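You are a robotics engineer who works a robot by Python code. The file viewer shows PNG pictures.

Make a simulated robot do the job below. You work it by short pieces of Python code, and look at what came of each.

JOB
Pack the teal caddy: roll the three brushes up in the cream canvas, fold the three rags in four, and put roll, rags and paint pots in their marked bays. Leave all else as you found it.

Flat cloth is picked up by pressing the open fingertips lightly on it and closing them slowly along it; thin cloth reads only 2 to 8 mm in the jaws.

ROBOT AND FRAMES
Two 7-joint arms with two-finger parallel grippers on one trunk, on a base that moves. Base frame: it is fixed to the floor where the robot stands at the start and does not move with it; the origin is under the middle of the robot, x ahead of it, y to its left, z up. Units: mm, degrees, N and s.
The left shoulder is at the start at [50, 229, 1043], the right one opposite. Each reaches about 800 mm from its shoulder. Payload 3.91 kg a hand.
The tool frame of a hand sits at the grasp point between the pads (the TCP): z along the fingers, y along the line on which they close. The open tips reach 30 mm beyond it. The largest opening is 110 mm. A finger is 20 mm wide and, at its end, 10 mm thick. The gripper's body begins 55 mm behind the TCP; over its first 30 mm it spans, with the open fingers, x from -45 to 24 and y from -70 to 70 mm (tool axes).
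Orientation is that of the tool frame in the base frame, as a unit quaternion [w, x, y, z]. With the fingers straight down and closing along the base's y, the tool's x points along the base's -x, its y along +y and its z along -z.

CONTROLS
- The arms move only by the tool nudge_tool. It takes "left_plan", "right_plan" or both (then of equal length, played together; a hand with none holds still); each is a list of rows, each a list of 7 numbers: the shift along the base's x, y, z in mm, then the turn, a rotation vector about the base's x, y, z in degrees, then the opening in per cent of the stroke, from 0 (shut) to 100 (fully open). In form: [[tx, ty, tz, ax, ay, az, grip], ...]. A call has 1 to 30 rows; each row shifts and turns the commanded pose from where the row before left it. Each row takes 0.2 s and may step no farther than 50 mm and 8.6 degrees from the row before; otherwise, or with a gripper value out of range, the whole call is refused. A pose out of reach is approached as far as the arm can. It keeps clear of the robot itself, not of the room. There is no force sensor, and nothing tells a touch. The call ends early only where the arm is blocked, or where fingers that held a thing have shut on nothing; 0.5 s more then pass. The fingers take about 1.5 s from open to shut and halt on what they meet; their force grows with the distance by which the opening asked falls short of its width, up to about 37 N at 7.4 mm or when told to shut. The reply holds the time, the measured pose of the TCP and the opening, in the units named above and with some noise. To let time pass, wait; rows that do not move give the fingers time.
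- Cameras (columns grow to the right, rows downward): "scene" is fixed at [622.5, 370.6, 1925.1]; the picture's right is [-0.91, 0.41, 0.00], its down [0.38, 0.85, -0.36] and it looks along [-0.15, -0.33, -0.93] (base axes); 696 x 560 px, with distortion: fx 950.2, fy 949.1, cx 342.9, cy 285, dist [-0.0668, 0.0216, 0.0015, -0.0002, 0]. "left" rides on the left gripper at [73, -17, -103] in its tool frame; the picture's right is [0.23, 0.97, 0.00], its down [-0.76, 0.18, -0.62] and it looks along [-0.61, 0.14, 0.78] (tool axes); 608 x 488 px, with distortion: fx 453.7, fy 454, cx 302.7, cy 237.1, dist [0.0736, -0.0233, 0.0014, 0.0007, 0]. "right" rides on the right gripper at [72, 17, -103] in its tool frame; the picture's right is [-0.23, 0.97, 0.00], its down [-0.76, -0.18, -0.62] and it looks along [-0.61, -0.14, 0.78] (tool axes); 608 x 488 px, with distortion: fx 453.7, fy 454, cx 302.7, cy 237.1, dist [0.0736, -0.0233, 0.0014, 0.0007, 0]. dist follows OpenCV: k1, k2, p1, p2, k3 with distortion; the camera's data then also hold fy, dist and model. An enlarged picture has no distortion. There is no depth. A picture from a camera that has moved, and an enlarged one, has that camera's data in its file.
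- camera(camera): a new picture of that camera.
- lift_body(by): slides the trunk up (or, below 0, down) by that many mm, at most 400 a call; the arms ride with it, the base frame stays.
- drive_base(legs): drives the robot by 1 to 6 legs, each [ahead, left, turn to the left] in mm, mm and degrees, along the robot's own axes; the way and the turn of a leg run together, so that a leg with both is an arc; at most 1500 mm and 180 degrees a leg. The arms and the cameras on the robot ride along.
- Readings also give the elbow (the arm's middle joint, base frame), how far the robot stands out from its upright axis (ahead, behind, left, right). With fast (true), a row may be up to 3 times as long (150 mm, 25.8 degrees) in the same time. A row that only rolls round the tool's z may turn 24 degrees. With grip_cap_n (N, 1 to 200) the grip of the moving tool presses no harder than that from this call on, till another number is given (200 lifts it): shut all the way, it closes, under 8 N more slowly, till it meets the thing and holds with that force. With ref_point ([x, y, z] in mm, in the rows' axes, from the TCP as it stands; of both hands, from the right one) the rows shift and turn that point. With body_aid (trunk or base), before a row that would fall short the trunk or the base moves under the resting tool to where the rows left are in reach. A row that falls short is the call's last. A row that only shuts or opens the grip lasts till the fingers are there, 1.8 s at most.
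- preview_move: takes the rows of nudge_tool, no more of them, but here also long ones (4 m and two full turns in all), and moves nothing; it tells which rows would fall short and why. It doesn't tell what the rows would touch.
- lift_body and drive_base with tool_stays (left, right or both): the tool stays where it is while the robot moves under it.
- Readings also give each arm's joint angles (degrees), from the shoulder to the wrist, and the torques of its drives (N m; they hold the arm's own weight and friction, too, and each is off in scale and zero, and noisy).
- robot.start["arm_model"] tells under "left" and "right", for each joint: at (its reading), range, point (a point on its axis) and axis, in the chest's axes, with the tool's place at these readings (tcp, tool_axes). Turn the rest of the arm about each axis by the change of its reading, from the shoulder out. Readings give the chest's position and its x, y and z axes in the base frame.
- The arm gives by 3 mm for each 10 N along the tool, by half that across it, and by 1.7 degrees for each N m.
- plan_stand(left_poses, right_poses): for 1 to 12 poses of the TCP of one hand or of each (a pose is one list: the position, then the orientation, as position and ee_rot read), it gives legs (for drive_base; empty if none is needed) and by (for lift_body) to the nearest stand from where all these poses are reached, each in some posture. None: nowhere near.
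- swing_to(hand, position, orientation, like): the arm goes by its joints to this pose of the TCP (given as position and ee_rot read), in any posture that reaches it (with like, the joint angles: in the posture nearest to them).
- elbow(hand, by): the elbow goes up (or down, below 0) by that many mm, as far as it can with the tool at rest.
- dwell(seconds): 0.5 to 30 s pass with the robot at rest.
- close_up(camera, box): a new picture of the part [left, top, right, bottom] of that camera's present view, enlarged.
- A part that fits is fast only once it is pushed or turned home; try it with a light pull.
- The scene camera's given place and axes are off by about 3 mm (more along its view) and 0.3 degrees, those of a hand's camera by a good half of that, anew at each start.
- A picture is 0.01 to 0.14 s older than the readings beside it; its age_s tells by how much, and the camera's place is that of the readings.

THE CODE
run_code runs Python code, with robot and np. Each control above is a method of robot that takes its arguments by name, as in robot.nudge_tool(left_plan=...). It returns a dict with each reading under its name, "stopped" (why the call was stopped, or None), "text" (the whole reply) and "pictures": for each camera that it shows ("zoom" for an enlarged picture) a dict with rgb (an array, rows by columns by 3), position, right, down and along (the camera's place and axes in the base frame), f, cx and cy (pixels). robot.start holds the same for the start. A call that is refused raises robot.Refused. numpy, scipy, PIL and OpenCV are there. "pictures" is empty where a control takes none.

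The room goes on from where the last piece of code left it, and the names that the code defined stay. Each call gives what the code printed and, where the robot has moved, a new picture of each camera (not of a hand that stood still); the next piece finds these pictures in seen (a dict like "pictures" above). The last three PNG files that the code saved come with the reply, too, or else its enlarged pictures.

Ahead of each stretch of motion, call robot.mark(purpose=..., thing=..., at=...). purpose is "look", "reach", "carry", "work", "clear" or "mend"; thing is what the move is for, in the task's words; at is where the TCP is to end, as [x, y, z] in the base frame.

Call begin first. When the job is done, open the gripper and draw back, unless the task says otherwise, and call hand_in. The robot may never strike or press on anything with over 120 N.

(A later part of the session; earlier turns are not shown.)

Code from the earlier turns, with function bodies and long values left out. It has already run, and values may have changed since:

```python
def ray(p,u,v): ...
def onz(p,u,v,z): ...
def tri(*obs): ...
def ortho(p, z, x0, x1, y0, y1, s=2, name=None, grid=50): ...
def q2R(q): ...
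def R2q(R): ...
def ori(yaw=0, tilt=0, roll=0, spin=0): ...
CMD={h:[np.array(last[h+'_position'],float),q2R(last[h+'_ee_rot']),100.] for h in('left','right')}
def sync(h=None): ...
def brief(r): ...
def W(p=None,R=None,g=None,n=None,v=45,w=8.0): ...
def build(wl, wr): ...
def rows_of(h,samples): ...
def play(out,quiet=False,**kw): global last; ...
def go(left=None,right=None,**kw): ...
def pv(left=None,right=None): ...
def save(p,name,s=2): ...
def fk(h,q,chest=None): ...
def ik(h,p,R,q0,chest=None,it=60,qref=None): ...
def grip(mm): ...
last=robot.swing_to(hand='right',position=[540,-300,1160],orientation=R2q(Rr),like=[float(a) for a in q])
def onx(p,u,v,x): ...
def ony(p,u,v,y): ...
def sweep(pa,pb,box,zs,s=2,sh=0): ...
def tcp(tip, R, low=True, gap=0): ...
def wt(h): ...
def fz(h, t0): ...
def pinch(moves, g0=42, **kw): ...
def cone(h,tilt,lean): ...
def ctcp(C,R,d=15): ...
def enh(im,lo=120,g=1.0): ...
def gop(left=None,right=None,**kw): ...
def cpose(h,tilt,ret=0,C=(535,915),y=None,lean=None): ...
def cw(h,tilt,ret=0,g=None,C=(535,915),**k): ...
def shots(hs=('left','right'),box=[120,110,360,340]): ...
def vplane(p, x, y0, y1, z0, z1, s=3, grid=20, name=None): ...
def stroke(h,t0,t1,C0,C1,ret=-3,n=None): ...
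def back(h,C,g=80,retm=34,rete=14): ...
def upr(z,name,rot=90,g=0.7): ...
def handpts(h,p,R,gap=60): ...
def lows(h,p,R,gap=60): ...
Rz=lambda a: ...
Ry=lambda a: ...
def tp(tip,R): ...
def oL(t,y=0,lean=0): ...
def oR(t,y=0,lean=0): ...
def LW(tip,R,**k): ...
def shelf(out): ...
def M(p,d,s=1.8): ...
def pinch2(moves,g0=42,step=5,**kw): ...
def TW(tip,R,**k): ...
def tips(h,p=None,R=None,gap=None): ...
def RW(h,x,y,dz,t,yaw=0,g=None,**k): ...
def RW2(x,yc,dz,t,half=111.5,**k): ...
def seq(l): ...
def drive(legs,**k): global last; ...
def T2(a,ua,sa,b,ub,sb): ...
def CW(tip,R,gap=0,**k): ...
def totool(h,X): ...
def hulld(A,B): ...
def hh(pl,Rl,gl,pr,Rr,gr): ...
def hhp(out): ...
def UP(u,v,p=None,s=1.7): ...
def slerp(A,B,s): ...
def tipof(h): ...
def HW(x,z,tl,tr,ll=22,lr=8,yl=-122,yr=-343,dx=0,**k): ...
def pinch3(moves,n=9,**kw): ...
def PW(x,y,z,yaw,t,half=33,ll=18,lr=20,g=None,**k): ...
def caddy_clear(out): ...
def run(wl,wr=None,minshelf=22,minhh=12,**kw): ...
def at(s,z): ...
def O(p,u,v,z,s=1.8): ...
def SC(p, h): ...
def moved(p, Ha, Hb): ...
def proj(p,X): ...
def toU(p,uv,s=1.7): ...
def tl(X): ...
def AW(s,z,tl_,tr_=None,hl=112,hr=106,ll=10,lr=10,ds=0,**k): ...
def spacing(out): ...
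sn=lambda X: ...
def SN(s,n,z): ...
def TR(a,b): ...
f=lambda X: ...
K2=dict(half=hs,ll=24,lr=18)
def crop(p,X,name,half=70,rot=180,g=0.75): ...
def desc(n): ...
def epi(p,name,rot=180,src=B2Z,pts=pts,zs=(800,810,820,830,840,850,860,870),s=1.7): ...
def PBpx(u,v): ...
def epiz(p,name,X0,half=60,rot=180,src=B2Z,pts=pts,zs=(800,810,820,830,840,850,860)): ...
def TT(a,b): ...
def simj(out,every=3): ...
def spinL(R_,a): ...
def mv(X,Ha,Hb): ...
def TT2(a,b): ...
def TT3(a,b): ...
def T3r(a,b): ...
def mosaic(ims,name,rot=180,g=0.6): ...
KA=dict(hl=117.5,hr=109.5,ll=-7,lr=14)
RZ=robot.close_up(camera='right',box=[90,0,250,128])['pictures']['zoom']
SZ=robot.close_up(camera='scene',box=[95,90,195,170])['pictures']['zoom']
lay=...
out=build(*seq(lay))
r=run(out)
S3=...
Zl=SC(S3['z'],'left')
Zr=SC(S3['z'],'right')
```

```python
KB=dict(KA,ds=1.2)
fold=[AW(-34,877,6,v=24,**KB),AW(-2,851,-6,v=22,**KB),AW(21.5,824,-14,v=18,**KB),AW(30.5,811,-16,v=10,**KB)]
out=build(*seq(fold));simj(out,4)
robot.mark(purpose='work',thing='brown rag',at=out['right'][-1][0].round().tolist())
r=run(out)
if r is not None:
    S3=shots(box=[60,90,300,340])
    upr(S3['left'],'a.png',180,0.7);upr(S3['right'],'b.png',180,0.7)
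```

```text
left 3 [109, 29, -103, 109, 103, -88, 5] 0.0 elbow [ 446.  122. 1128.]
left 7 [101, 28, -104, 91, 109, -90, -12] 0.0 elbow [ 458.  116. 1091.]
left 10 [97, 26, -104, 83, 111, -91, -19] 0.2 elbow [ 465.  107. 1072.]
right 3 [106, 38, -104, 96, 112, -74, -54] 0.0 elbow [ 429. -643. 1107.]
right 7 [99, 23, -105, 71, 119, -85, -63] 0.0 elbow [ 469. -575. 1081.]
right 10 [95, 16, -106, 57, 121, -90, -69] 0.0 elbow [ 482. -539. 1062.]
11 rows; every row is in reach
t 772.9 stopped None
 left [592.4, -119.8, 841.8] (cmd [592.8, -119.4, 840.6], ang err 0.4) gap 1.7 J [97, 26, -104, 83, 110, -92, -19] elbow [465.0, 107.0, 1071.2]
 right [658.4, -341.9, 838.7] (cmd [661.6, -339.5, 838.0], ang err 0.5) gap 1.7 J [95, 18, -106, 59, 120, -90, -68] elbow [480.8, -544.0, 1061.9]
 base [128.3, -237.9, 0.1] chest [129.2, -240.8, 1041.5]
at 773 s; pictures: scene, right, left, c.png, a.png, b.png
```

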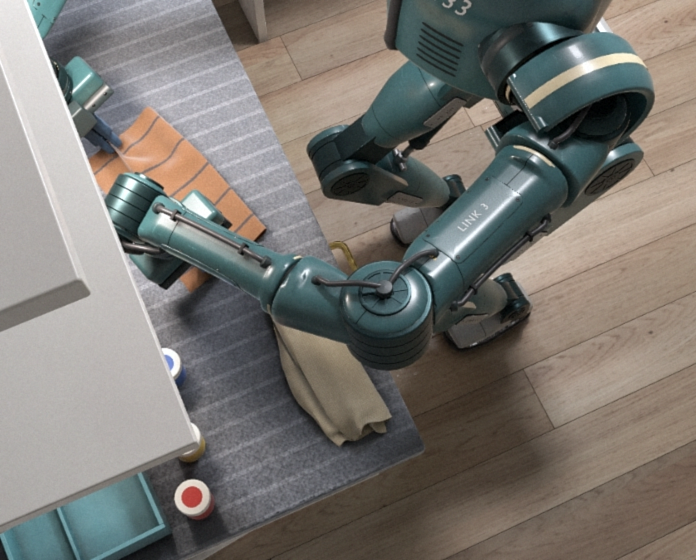

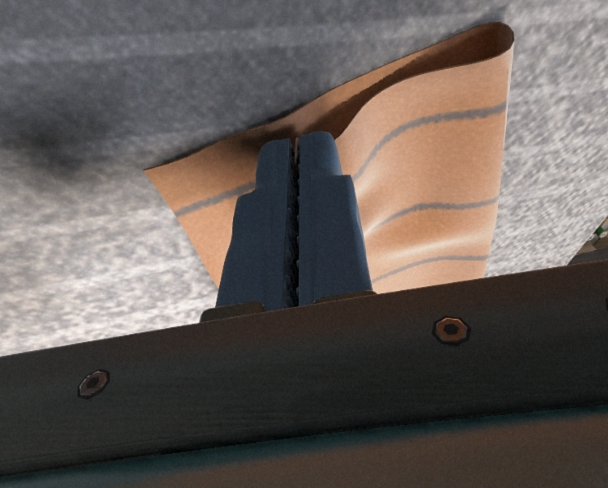

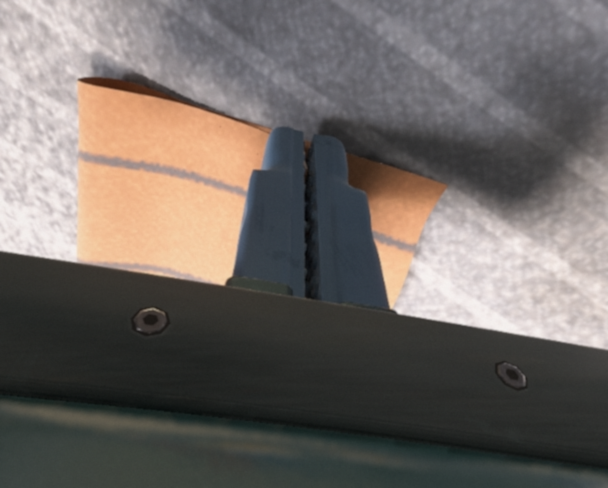

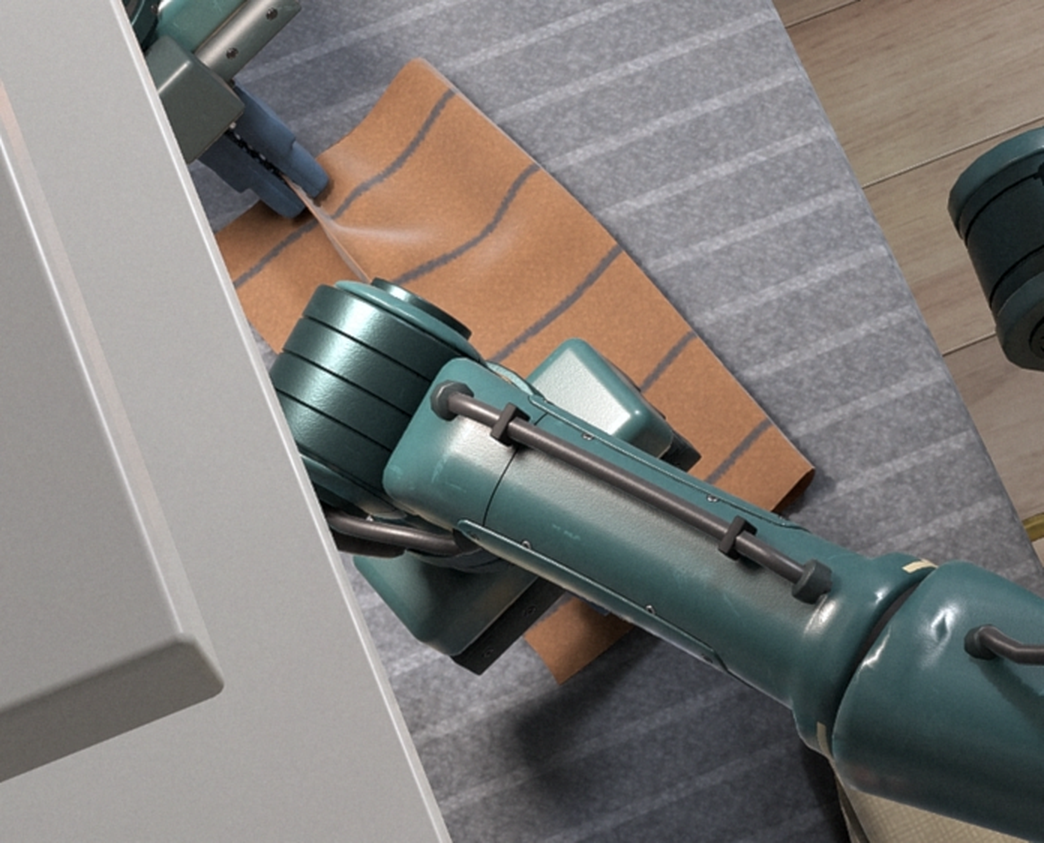

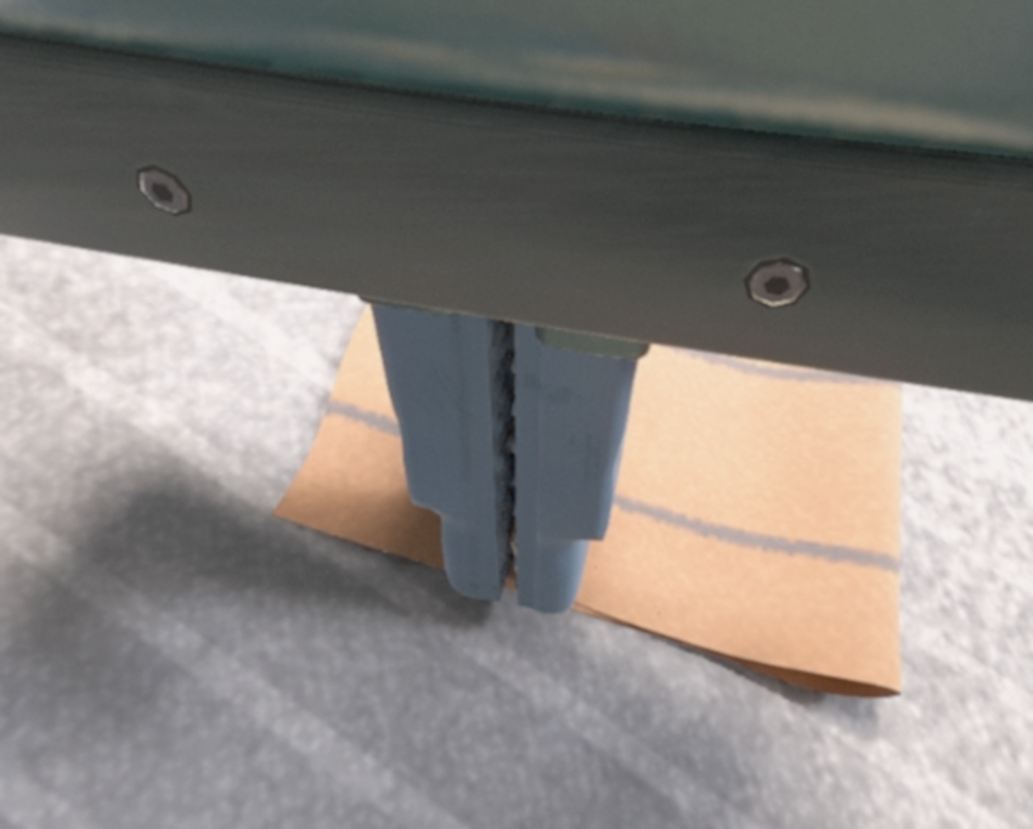

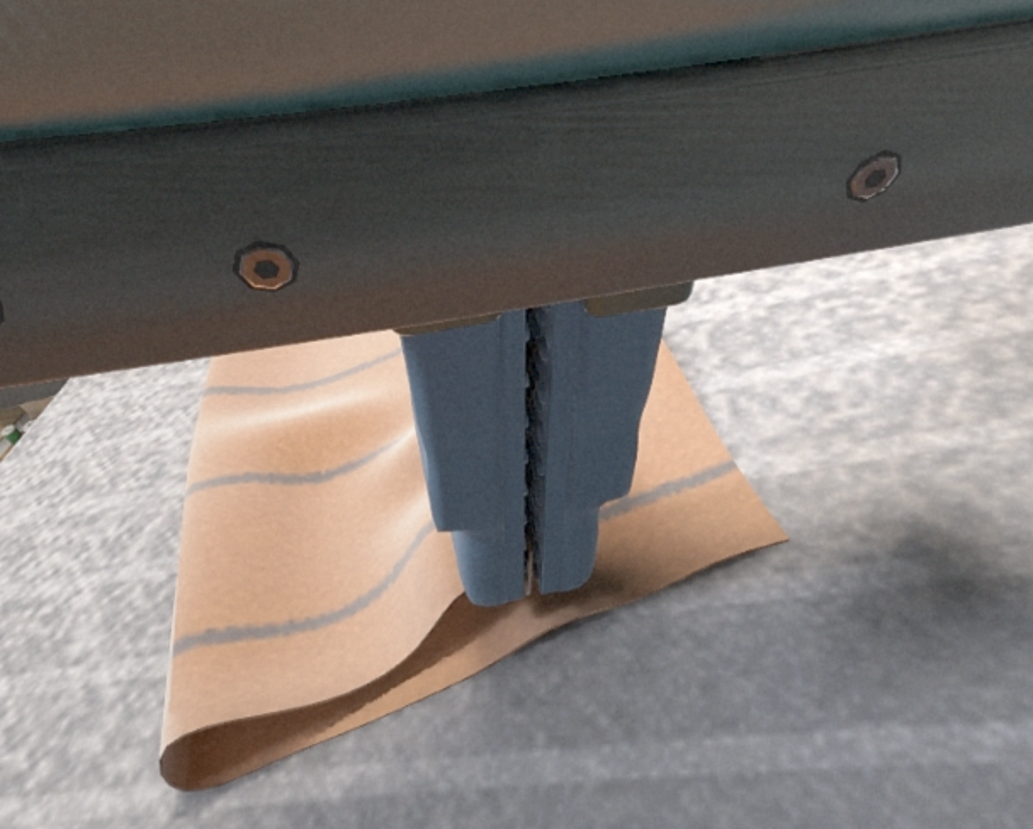

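```python
Zl=SC(S3['z'],'left');Zr=SC(S3['z'],'right')
for n,uv,far in [('L',(813,467),77.6),('l1',(772,419),76),('l2',(692,331),77),('mid',(618,242),76.5),('r2',(537,163),76.5),('r1',(455,88),73),('R',(424,59),72)]:
    X=O(Zl if n[0] in'Ll' else Zr,*uv,807,1.5);s,nn=sn(X);print(n,s,nn,'top',round(250+2*s-7-far,1),'margin',round(2*far-250-2*s+7,1))
X,e=tri((Zl,813/1.5,467/1.5),(S3['left'],*UP(901,692,S3['left'])));print(X,e,sn(X))
X,e=tri((Zr,424/1.5,59/1.5),(S3['right'],*UP(161,760,S3['right'])));print(X,e,sn(X))
```

```text
L -50.1 120.6 top 65.2 margin 12.4
l1 -51.5 94.3 top 64.0 margin 12.0
l2 -52.6 44.0 top 60.8 margin 16.2
mid -53.4 -8.9 top 59.7 margin 16.8
r2 -51.8 -58.4 top 62.9 margin 13.6
r1 -48.6 -107.8 top 72.8 margin 0.2
R -47.6 -126.9 top 75.8 margin -3.8
[ 506.2 -137.9  815.9] [1.1, 1.1] (-48.1, 123.0)
[ 583.9 -372.5  811.7] [0.2, 0.2] (-46.7, -124.1)
at 773 s; pictures: none, as the robot has not moved
```

```python
SZ=robot.close_up(camera='scene',box=[90,95,190,175])['pictures']['zoom'];SZr=SC(SZ,'right')
P_=S3['right']
epiz(SZr,'a.png',onz(SZr,348,280,810),half=275,rot=0,src=P_,pts={'a':(180,738),'b':(260,715),'c':(330,697),'d':(385,675),'e':(420,650),'f':(445,615),'g':(465,597),'k':(530,592),'cor':(530,552)},zs=(800,805,810,815,820,825,830))
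for k,uv in {'a':(180,738),'b':(260,715),'c':(330,697),'d':(385,675),'e':(420,650),'f':(445,615),'g':(465,597),'k':(530,592),'B':(788,541),'lo':(185,790)}.items():
    print(k,[sn(onz(P_,*UP(*uv,P_),z)) for z in(800,805,810,815,820)])
```

```text
a.png (4, 5, 691, 555) 1.4545454545454546
a [(-52.5, -111.7), (-48.8, -115.7), (-45.1, -119.8), (-41.3, -123.9), (-37.6, -127.9)]
b [(-35.0, -114.0), (-32.0, -118.0), (-29.0, -122.0), (-26.0, -126.0), (-22.9, -129.9)]
c [(-20.0, -116.5), (-17.6, -120.4), (-15.2, -124.3), (-12.7, -128.1), (-10.3, -132.0)]
d [(-8.3, -116.7), (-6.3, -120.5), (-4.4, -124.4), (-2.4, -128.3), (-0.5, -132.1)]
e [(-0.5, -114.3), (1.2, -118.2), (2.8, -122.2), (4.4, -126.2), (6.1, -130.1)]
f [(5.8, -108.4), (7.2, -112.6), (8.6, -116.8), (10.0, -121.0), (11.4, -125.2)]
g [(10.7, -106.0), (11.9, -110.3), (13.1, -114.6), (14.3, -118.9), (15.5, -123.2)]
k [(24.1, -111.2), (24.8, -115.3), (25.4, -119.4), (26.1, -123.5), (26.7, -127.5)]
B [(73.8, -122.7), (72.5, -126.3), (71.1, -129.9), (69.7, -133.5), (68.4, -137.2)]
lo [(-49.8, -123.6), (-46.1, -127.2), (-42.5, -130.8), (-38.9, -134.3), (-35.3, -137.9)]
at 773 s; pictures: a.png
```

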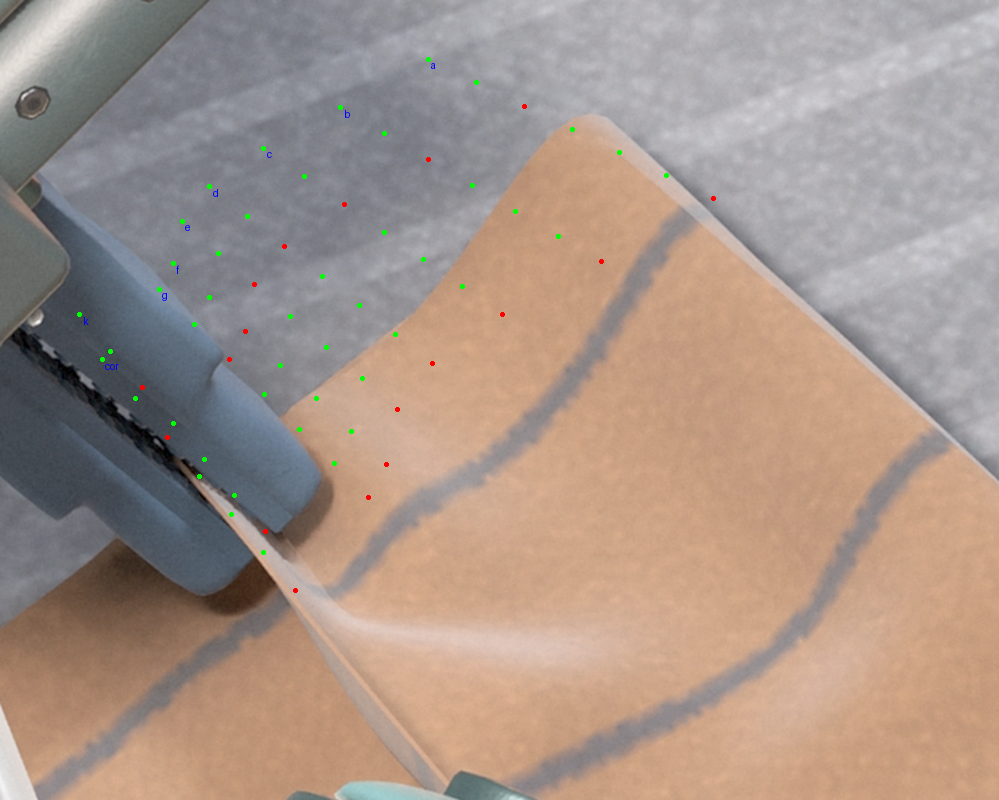

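```python
def Zp(u,v): return (4+u/1.4545-0.5,5+v/1.4545-0.5)
for uv in [(300,600),(360,695),(425,785)]:
    print(uv,[sn(onz(SZr,*Zp(*uv),z)) for z in(810,815,820,825)])
for uv in [(690,215),(940,440),(800,630),(620,735),(520,790)]:
    print('stripe',uv,[sn(onz(SZr,*Zp(*uv),z)) for z in(804,810)])
```

```text
(300, 600) [(28.7, -93.8), (29.6, -90.8), (30.4, -87.9), (31.3, -85.0)]
(360, 695) [(31.4, -77.1), (32.3, -74.2), (33.1, -71.3), (33.9, -68.5)]
(425, 785) [(33.2, -60.6), (34.0, -57.9), (34.8, -55.1), (35.7, -52.3)]
stripe (690, 215) [(-47.6, -109.3), (-46.2, -105.7)]
stripe (940, 440) [(-51.2, -59.2), (-49.7, -55.9)]
stripe (800, 630) [(-19.3, -49.1), (-18.0, -45.8)]
stripe (620, 735) [(8.3, -52.6), (9.5, -49.3)]
stripe (520, 790) [(23.2, -55.0), (24.3, -51.7)]
at 773 s; pictures: none, as the robot has not moved
```

```python
KB=dict(KA,ds=2.8)
fold=[AW(39,815,-17,v=10,**KB),AW(45.5,811,-18,v=8,**KB),AW(46,811,-18,g=grip(16),n=1,**KB),AW(46,812,-18,n=2,**KB)]
out=build(*seq(fold))
robot.mark(purpose='work',thing='brown rag',at=out['right'][-1][0].round().tolist())
r=run(out)
if r is not None:
    out=build(*seq([AW(48,835,-16,v=14,**KB),AW(44,865,-8,v=25,g=grip(30),**KB)]))
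    robot.mark(purpose='clear',thing='brown rag',at=out['right'][-1][0].round().tolist())
    r=run(out)
    S3=shots(box=[60,90,300,340])
    upr(S3['left'],'a.png',180,0.8);upr(S3['right'],'b.png',180,0.8)
```

```text
7 rows; every row is in reach
t 774.7 stopped None
 left [609.3, -114.0, 842.0] (cmd [610.0, -113.8, 841.3], ang err 0.3) gap 15.6 J [96, 24, -104, 76, 112, -94, -24] elbow [469.0, 98.0, 1068.9]
 right [673.5, -337.3, 838.8] (cmd [675.7, -334.9, 838.7], ang err 0.5) gap 15.6 J [93, 12, -105, 48, 121, -95, -72] elbow [487.2, -514.9, 1055.1]
 base [128.3, -237.9, 0.1] chest [129.4, -240.8, 1042.3]
4 rows; every row is in reach
t 776.1 stopped None
 left [603.4, -115.8, 896.8] (cmd [603.3, -116.0, 895.5], ang err 0.2) gap 29.9 J [104, 27, -102, 86, 108, -94, -15] elbow [457.0, 112.0, 1105.2]
 right [667.2, -339.4, 892.8] (cmd [669.1, -337.1, 892.8], ang err 0.4) gap 29.9 J [101, 21, -104, 65, 119, -87, -66] elbow [472.1, -561.9, 1093.1]
 base [128.4, -237.9, 0.1] chest [129.7, -240.6, 1042.5]
at 776 s; pictures: scene, right, left, c.png, a.png, b.png
```

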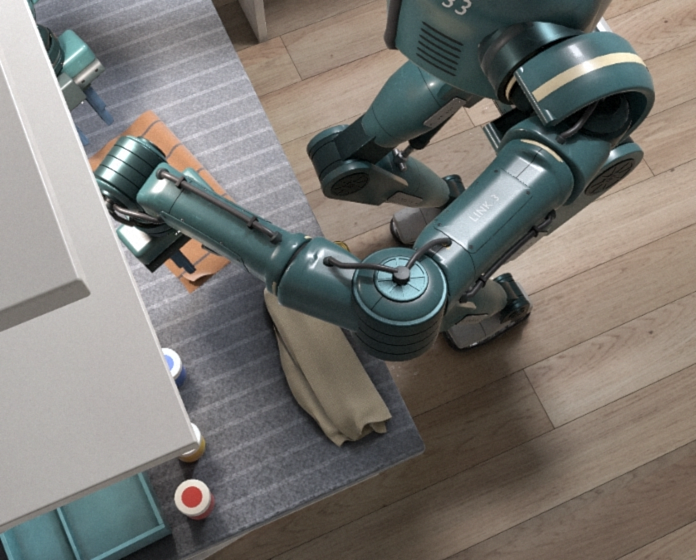

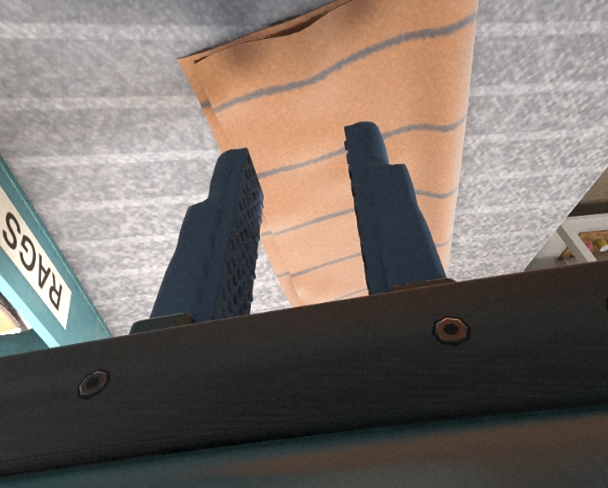

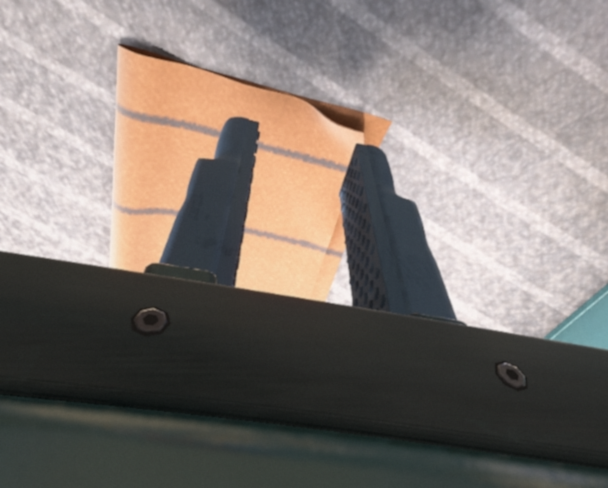

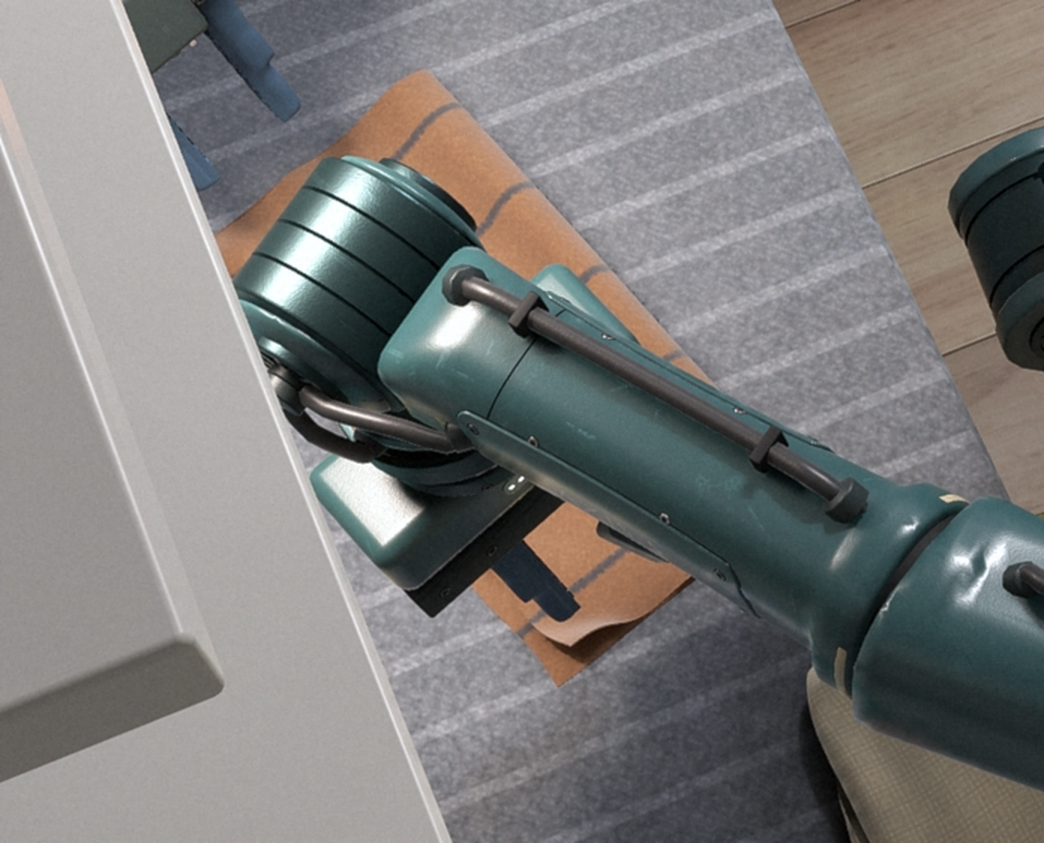

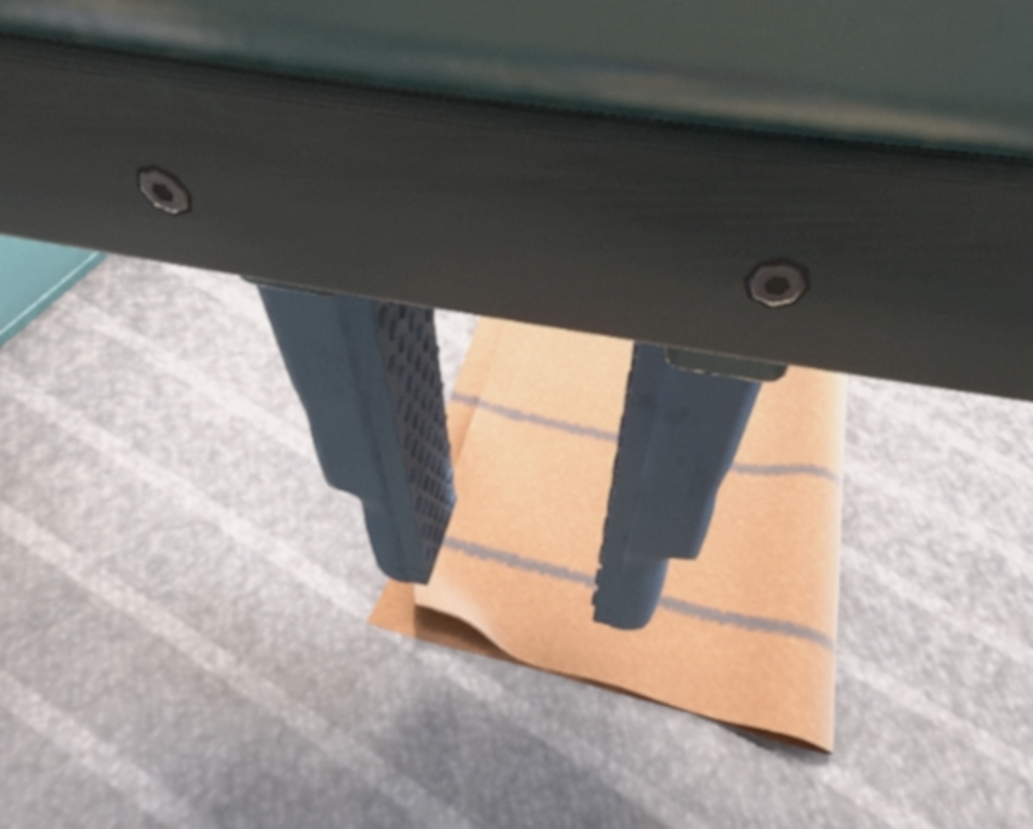

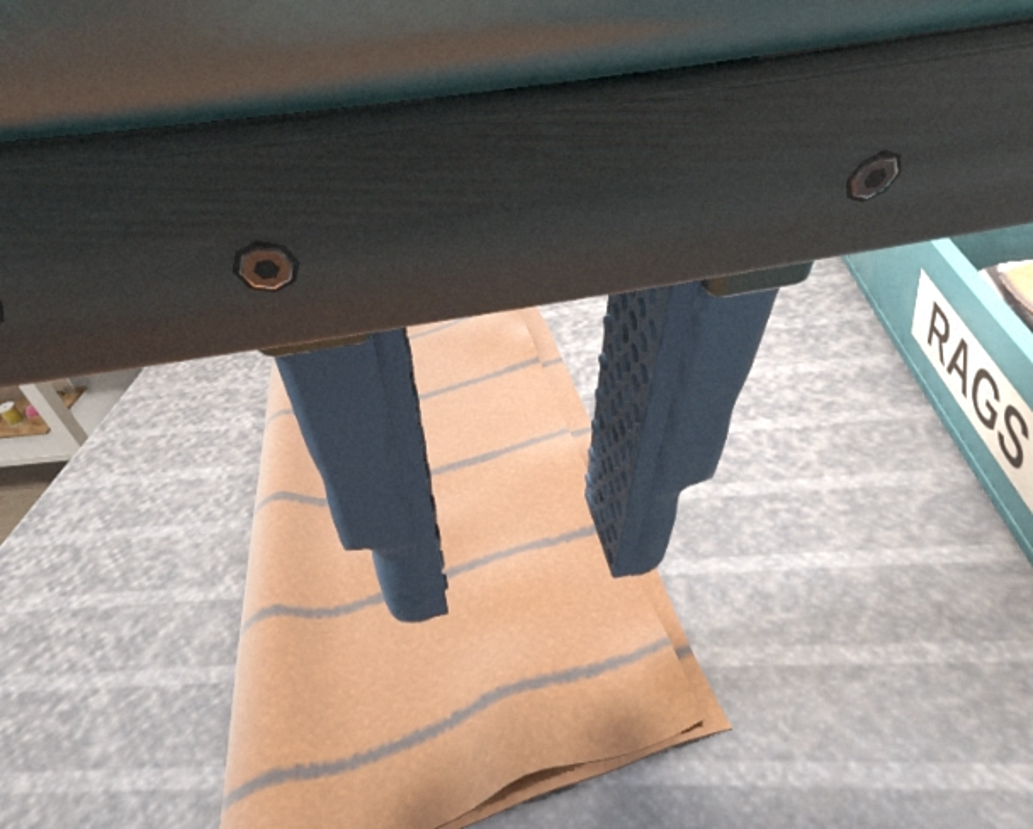

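```python
RZ=robot.close_up(camera='right',box=[150,0,500,280])['pictures']['zoom'];upr(RZ,'a.png',180,1.3)
LZ=robot.close_up(camera='left',box=[90,20,430,300])['pictures']['zoom'];upr(LZ,'b.png',180,1.3)
PL=S3['left'];PR=S3['right']
for n,uv,z in [('E',(368,622),802),('topD',(415,605),812),('lo l2',(452,397),802),('top l2',(478,402),803.5),('fold L',(832,752),812),('fold l1',(835,642),808),('fold l2',(840,480),808)]:
    print('L',n,sn(onz(PL,*UP(*uv,PL),z)))
for n,uv,z in [('B',(732,729),800),('topc',(703,722),803),('lo r1',(690,650),799.5),('top r1',(668,643),801),('lo mid',(588,431),800),('top mid',(566,432),801.5),('lo l2',(562,360),800),('top l2',(538,362),801.5),('fold r1',(226,805),806),('fold r2',(243,630),806),('fold mid',(257,505),806),('fold l2',(267,416),806)]:
    print('R',n,sn(onz(PR,*UP(*uv,PR),z)))
```

```text
L E (79.6, 120.7)
L topD (68.0, 116.2)
L lo l2 (76.9, 46.6)
L top l2 (68.4, 47.0)
L fold L (-40.6, 124.8)
L fold l1 (-43.2, 95.7)
L fold l2 (-44.3, 45.3)
R B (75.0, -123.8)
R topc (68.9, -121.7)
R lo r1 (74.2, -100.9)
R top r1 (69.5, -98.0)
R lo mid (75.0, -7.1)
R top mid (67.3, -6.0)
R lo l2 (77.9, 39.2)
R top l2 (68.4, 40.4)
R fold r1 (-44.1, -106.3)
R fold r2 (-43.7, -55.0)
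R fold mid (-42.4, -1.7)
R fold l2 (-40.8, 50.2)
at 776 s; pictures: a.png, b.png
```

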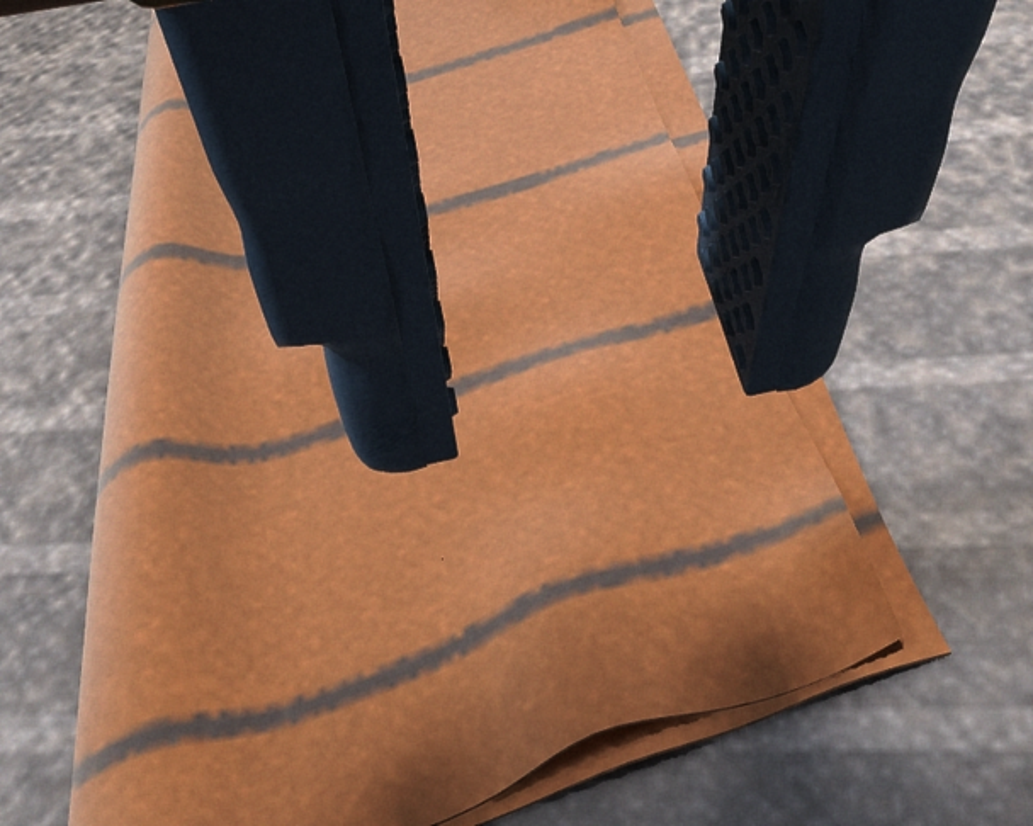

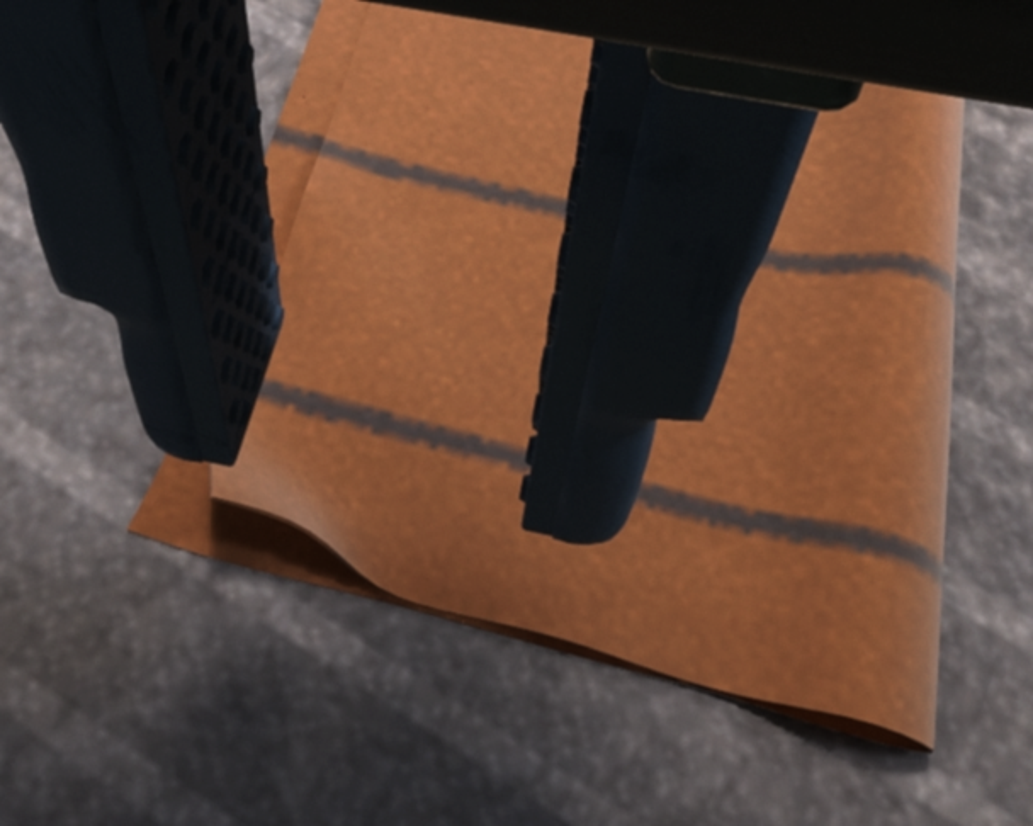

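```python
import linecache
ks=list(linecache.cache.keys());print(len(ks),ks[-5:])
hits=[k for k in ks if k.startswith('<') and len(linecache.cache[k])==4 and '-72.8' in ''.join(linecache.cache[k][2])]
print(hits)
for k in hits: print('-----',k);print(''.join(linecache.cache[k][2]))
print(K2)
```

```text
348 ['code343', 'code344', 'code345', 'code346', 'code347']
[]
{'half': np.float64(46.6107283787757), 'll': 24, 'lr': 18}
at 776 s; pictures: none, as the robot has not moved
```

```python
ks=[k for k in linecache.cache if k.startswith('code')]
hits=[k for k in ks if '-72.8' in ''.join(linecache.cache[k][2])];print(hits)
i0=int(hits[0][4:])
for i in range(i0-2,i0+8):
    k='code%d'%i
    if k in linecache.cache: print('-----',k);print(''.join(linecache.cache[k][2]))
```

```text
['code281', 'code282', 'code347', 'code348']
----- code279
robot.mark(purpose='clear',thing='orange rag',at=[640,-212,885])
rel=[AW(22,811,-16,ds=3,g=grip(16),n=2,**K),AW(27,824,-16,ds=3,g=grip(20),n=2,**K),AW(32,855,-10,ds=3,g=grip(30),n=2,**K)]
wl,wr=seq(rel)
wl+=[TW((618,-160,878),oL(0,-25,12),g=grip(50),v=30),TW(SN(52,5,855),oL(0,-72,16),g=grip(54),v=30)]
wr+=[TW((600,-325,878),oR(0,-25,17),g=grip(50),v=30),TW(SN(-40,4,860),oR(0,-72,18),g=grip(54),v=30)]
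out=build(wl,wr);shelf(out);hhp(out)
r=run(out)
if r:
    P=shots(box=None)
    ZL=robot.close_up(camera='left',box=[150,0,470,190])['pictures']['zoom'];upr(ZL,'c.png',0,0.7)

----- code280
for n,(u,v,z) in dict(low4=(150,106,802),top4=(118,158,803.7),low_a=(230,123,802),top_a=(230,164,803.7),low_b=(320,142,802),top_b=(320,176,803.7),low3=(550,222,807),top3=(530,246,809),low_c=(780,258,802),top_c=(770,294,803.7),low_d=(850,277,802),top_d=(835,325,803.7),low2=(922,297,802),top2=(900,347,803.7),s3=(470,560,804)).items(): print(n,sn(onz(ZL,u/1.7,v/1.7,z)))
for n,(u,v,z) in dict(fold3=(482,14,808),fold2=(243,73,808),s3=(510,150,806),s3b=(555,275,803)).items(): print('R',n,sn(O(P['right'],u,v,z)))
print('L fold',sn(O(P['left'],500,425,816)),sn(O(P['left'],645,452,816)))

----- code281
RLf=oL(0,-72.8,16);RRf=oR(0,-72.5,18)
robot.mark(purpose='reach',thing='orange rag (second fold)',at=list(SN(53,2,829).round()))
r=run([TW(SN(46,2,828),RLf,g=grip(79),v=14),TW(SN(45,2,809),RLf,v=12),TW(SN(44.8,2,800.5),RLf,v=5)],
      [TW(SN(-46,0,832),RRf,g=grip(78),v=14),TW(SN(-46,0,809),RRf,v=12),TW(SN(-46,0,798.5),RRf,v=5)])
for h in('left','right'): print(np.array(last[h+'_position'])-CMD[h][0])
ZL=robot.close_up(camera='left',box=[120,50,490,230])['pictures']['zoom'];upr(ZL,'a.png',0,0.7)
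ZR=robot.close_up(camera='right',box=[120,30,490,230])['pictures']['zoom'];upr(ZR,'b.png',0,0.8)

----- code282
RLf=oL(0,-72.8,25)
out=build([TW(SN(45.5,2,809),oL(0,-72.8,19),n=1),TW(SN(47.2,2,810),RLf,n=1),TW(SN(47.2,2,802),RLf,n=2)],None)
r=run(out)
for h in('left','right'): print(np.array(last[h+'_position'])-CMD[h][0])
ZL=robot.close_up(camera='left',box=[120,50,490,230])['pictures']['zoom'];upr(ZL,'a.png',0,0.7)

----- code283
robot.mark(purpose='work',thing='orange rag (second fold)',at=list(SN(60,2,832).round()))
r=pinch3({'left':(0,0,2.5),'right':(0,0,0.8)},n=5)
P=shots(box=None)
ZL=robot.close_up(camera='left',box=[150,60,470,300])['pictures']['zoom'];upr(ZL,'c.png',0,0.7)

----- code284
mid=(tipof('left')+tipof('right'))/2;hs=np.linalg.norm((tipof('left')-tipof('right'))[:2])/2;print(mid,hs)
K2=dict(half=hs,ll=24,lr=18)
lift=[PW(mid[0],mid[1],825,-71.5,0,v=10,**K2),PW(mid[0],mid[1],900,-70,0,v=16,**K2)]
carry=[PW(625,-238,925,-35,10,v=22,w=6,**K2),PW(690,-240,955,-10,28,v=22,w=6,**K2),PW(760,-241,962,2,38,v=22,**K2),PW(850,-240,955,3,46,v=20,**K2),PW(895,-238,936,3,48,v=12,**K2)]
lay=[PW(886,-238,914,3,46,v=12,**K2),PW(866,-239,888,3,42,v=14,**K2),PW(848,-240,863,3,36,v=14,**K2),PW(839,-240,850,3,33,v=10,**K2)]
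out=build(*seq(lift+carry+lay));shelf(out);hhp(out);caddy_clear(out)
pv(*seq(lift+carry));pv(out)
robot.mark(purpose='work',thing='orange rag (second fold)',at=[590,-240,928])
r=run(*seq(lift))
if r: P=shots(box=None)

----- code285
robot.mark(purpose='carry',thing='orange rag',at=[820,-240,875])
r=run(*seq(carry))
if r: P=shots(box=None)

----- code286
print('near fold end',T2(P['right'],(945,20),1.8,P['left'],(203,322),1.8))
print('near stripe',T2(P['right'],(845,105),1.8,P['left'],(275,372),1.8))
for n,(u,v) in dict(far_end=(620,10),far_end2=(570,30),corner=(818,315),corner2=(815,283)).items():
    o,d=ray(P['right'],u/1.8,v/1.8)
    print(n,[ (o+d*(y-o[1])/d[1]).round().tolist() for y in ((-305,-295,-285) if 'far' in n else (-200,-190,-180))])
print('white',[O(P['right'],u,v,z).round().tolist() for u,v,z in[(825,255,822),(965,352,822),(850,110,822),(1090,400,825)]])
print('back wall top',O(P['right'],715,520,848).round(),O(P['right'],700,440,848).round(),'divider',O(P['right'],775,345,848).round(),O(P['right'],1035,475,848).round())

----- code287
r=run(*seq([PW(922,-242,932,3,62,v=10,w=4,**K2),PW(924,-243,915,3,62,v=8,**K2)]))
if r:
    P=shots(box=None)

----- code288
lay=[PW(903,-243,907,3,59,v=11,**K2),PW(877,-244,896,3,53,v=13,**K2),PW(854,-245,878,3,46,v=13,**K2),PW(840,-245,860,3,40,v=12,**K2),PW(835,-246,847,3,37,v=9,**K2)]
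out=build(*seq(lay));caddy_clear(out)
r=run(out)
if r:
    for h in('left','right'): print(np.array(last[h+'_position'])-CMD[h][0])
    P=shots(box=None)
at 776 s; pictures: none, as the robot has not moved
```

```python
RLf=oL(0,-72,25);RRf=oR(0,-72,18)
wl=[TW((634,-156,874),oL(0,-25,12),g=grip(55),v=30),TW(SN(68,-0.5,832),RLf,g=grip(79),v=30)]
wr=[TW((612,-318,874),oR(0,-25,17),g=grip(55),v=30),TW(SN(-27,-3.5,834),RRf,g=grip(79),v=30)]
out=build(wl,wr);simj(out,4);hhp(out);shelf(out)
o2=build(wl+[TW(SN(66.5,-0.5,802),RLf)],wr+[TW(SN(-27,-3.5,798.5),RRf)]);pv(o2);hhp(o2);caddy_clear(o2)
robot.mark(purpose='reach',thing='brown rag (second fold)',at=SN(78,0,829).round().tolist())
r=run(out)
if r:
    ZL=robot.close_up(camera='left',box=[100,0,520,260])['pictures']['zoom'];upr(ZL,'a.png',0,0.8)
    ZR=robot.close_up(camera='right',box=[100,0,520,260])['pictures']['zoom'];upr(ZR,'b.png',0,0.8)
```

```text
left 3 [100, 28, -96, 85, 107, -88, -45] 0.0 elbow [ 459.  117. 1090.]
left 7 [95, 22, -92, 73, 110, -89, -78] 0.0 elbow [ 473.   87. 1067.]
left 11 [90, 6, -91, 47, 112, -99, -113] 0.0 elbow [ 490.    3. 1044.]
left 12 [90, 1, -92, 37, 112, -103, -124] 0.1 elbow [ 490.  -29. 1039.]
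right 3 [107, 32, -107, 91, 113, -69, -25] 0.0 elbow [ 443. -616. 1118.]
right 7 [114, 31, -114, 106, 101, -58, 19] 0.0 elbow [ 434. -613. 1147.]
right 11 [117, 20, -118, 111, 91, -56, 65] 0.0 elbow [ 449. -558. 1169.]
right 12 [117, 16, -118, 111, 90, -57, 76] 0.0 elbow [ 453. -540. 1172.]
hand-hand (63, 'body', 'body', 10)
left shelf clearance 94
right shelf clearance 98
14 rows; every row is in reach
hand-hand (63, 'body', 'body', 10)
left caddy clearance (28, 'cam', 0, 13)
right caddy clearance (102, 'fing', 0, 0)
13 rows; every row is in reach
t 779.1 stopped None
 left [666.9, -215.0, 860.6] (cmd [666.9, -215.5, 859.2], ang err 0.2) gap 78.9 J [89, 0, -90, 36, 110, -104, -124] elbow [489.0, -30.1, 1037.9]
 right [554.5, -256.1, 862.3] (cmd [556.6, -254.5, 862.5], ang err 0.2) gap 78.9 J [117, 17, -119, 112, 90, -57, 76] elbow [451.9, -542.0, 1173.1]
 base [128.3, -237.9, 0.1] chest [129.4, -240.5, 1042.2]
at 779 s; pictures: scene, right, left, a.png, b.png
```

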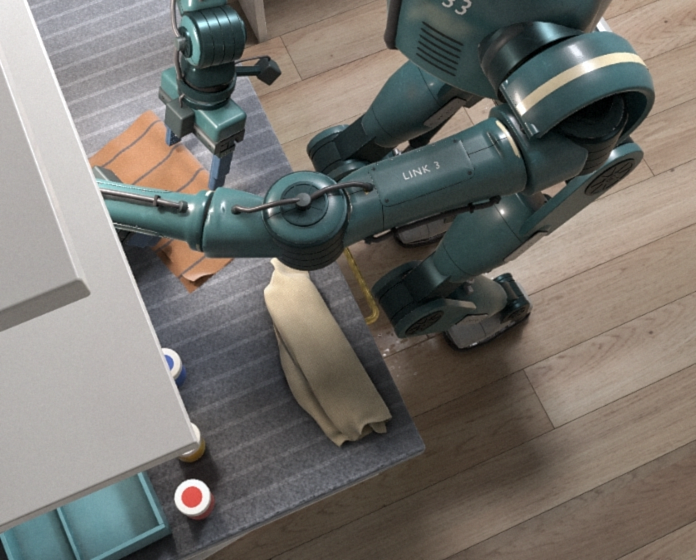

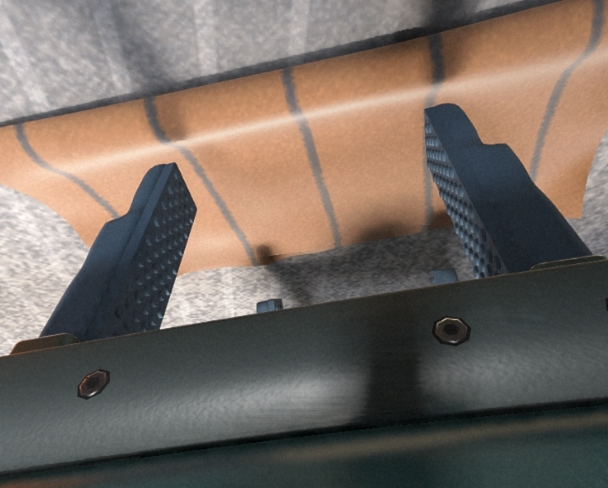

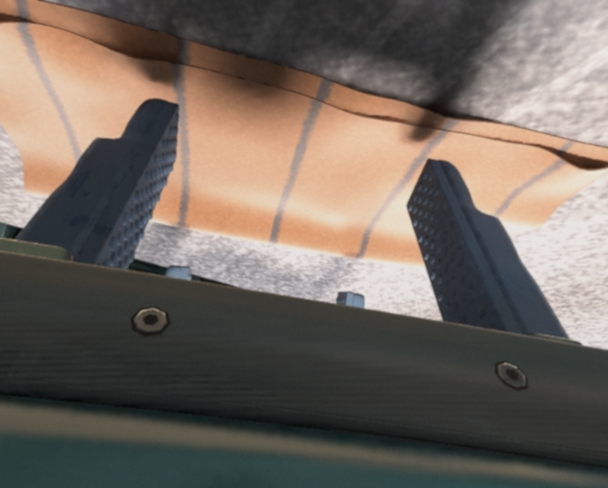

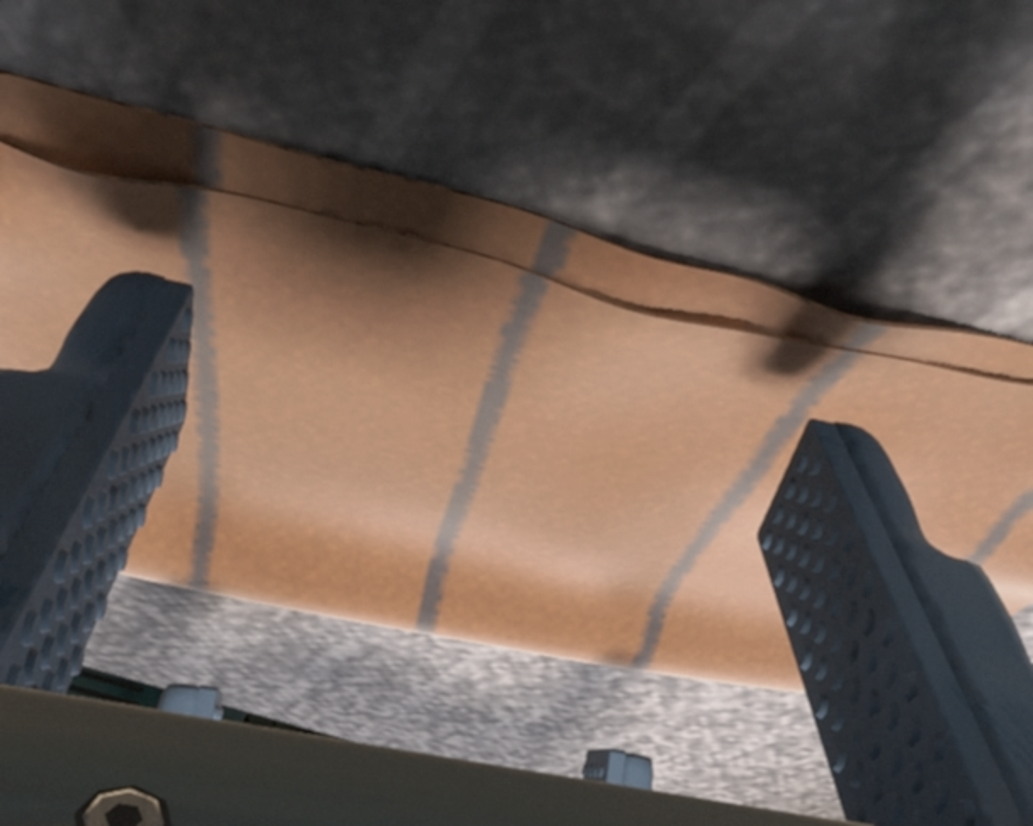

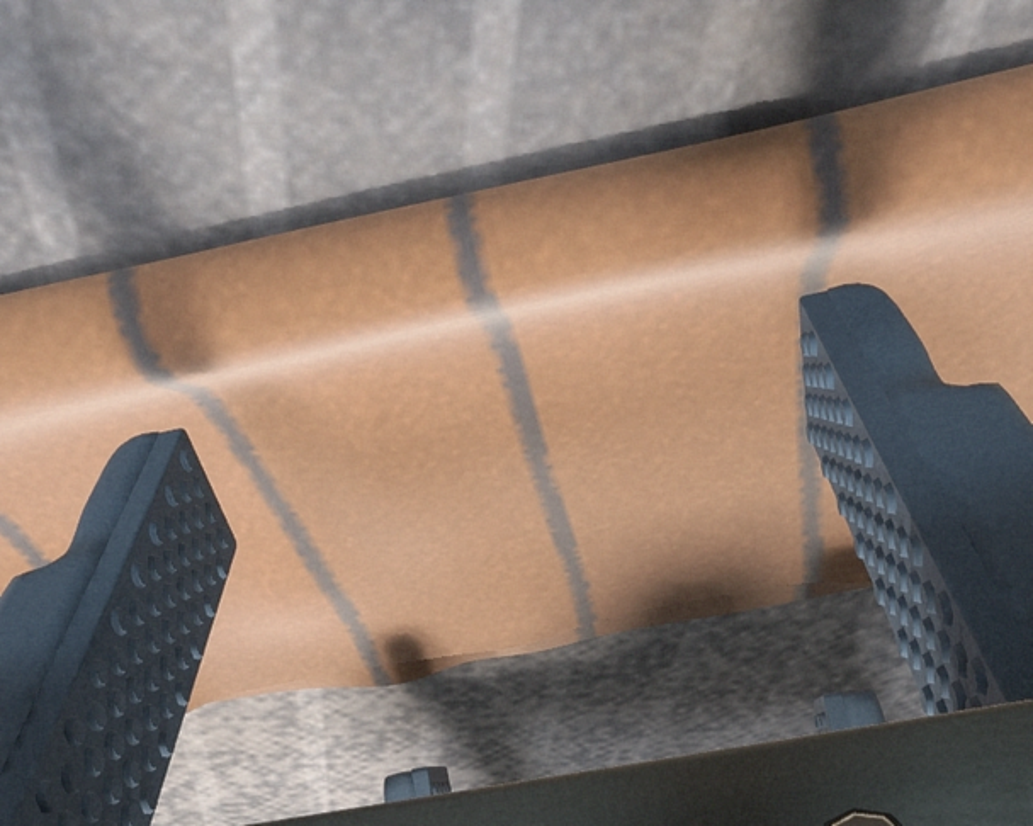

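```python
for n,(u,v,z) in dict(low_l2=(207,126,802.5),top_l2=(192,186,804),low_a=(280,145,802.5),top_a=(270,203,804),low_mid=(562,227,802.5),top_mid=(540,274,804),low_b=(780,287,802.5),top_b=(760,332,805),low_r2=(878,324,802),top_r2=(843,349,803.5),mid=(490,420,804)).items(): print(n,sn(onz(ZL,u/1.7,v/1.7,z)))
for n,(u,v,z) in dict(f_r2=(120,268,803),f_mid=(458,195,803),f_l2=(822,117,803),mid=(490,310,811),mid2=(540,460,803)).items(): print('R',n,sn(onz(ZR,u/1.7,v/1.7,z)))
for n,a,b in [('l2',(207,126),(452,397))]:
    X,e=tri((ZL,a[0]/1.7,a[1]/1.7),(PL,*UP(*b,PL)));print(n,X,e,sn(X))
X,e=tri((ZL,192/1.7,186/1.7),(PL,*UP(478,402,PL)));print(X,e,sn(X))
```

```text
low_l2 (77.7, 44.8)
top_l2 (68.1, 46.8)
low_a (77.4, 35.2)
top_a (68.2, 36.0)
low_mid (74.7, -4.5)
top_mid (66.4, -3.4)
low_b (73.0, -37.8)
top_b (65.9, -37.8)
low_r2 (69.8, -55.0)
top_r2 (64.7, -51.9)
mid (29.5, -3.4)
R f_r2 (-44.6, -54.3)
R f_mid (-43.4, -4.3)
R f_l2 (-42.1, 45.6)
R mid (-29.2, -3.6)
R mid2 (14.0, -3.6)
l2 [ 648.9 -173.   801. ] [0.5, 0.5] (76.7, 45.5)
[ 640.4 -174.2  803.9] [0.3, 0.3] (68.3, 47.0)
at 779 s; pictures: none, as the robot has not moved
```

```python
RLf=oL(0,-74,25);RRf=oR(0,-72.5,18)
robot.mark(purpose='reach',thing='brown rag (second fold)',at=SN(75,-3.5,829).round().tolist())
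r=run([TW(SN(63,-3.5,810),RLf,v=12),TW(SN(62.6,-3.5,802),RLf,v=5)],
      [TW(SN(-27.4,-3.8,809),RRf,v=12),TW(SN(-27.4,-3.8,798.5),RRf,v=5)])
for h in('left','right'): print(np.array(last[h+'_position'])-CMD[h][0])
ZL=robot.close_up(camera='left',box=[120,50,490,230])['pictures']['zoom'];upr(ZL,'a.png',0,0.7)
ZR=robot.close_up(camera='right',box=[120,30,490,230])['pictures']['zoom'];upr(ZR,'b.png',0,0.8)
```

```text
6 rows; every row is in reach
t 780.6 stopped None
 left [663.3, -220.1, 835.5] (cmd [662.8, -220.5, 829.2], ang err 0.1) gap 78.9 J [86, -1, -91, 35, 109, -102, -126] elbow [488.0, -38.1, 1023.9]
 right [553.8, -256.5, 831.8] (cmd [556.3, -254.9, 827.0], ang err 0.4) gap 79.2 J [114, 15, -122, 112, 85, -55, 80] elbow [461.0, -532.1, 1160.1]
 base [128.3, -237.9, 0.1] chest [128.2, -240.7, 1043.3]
[0.49490019 0.38955255 6.31076639]
[-2.47387366 -1.63122352  4.76830451]
at 781 s; pictures: scene, right, left, a.png, b.png
```

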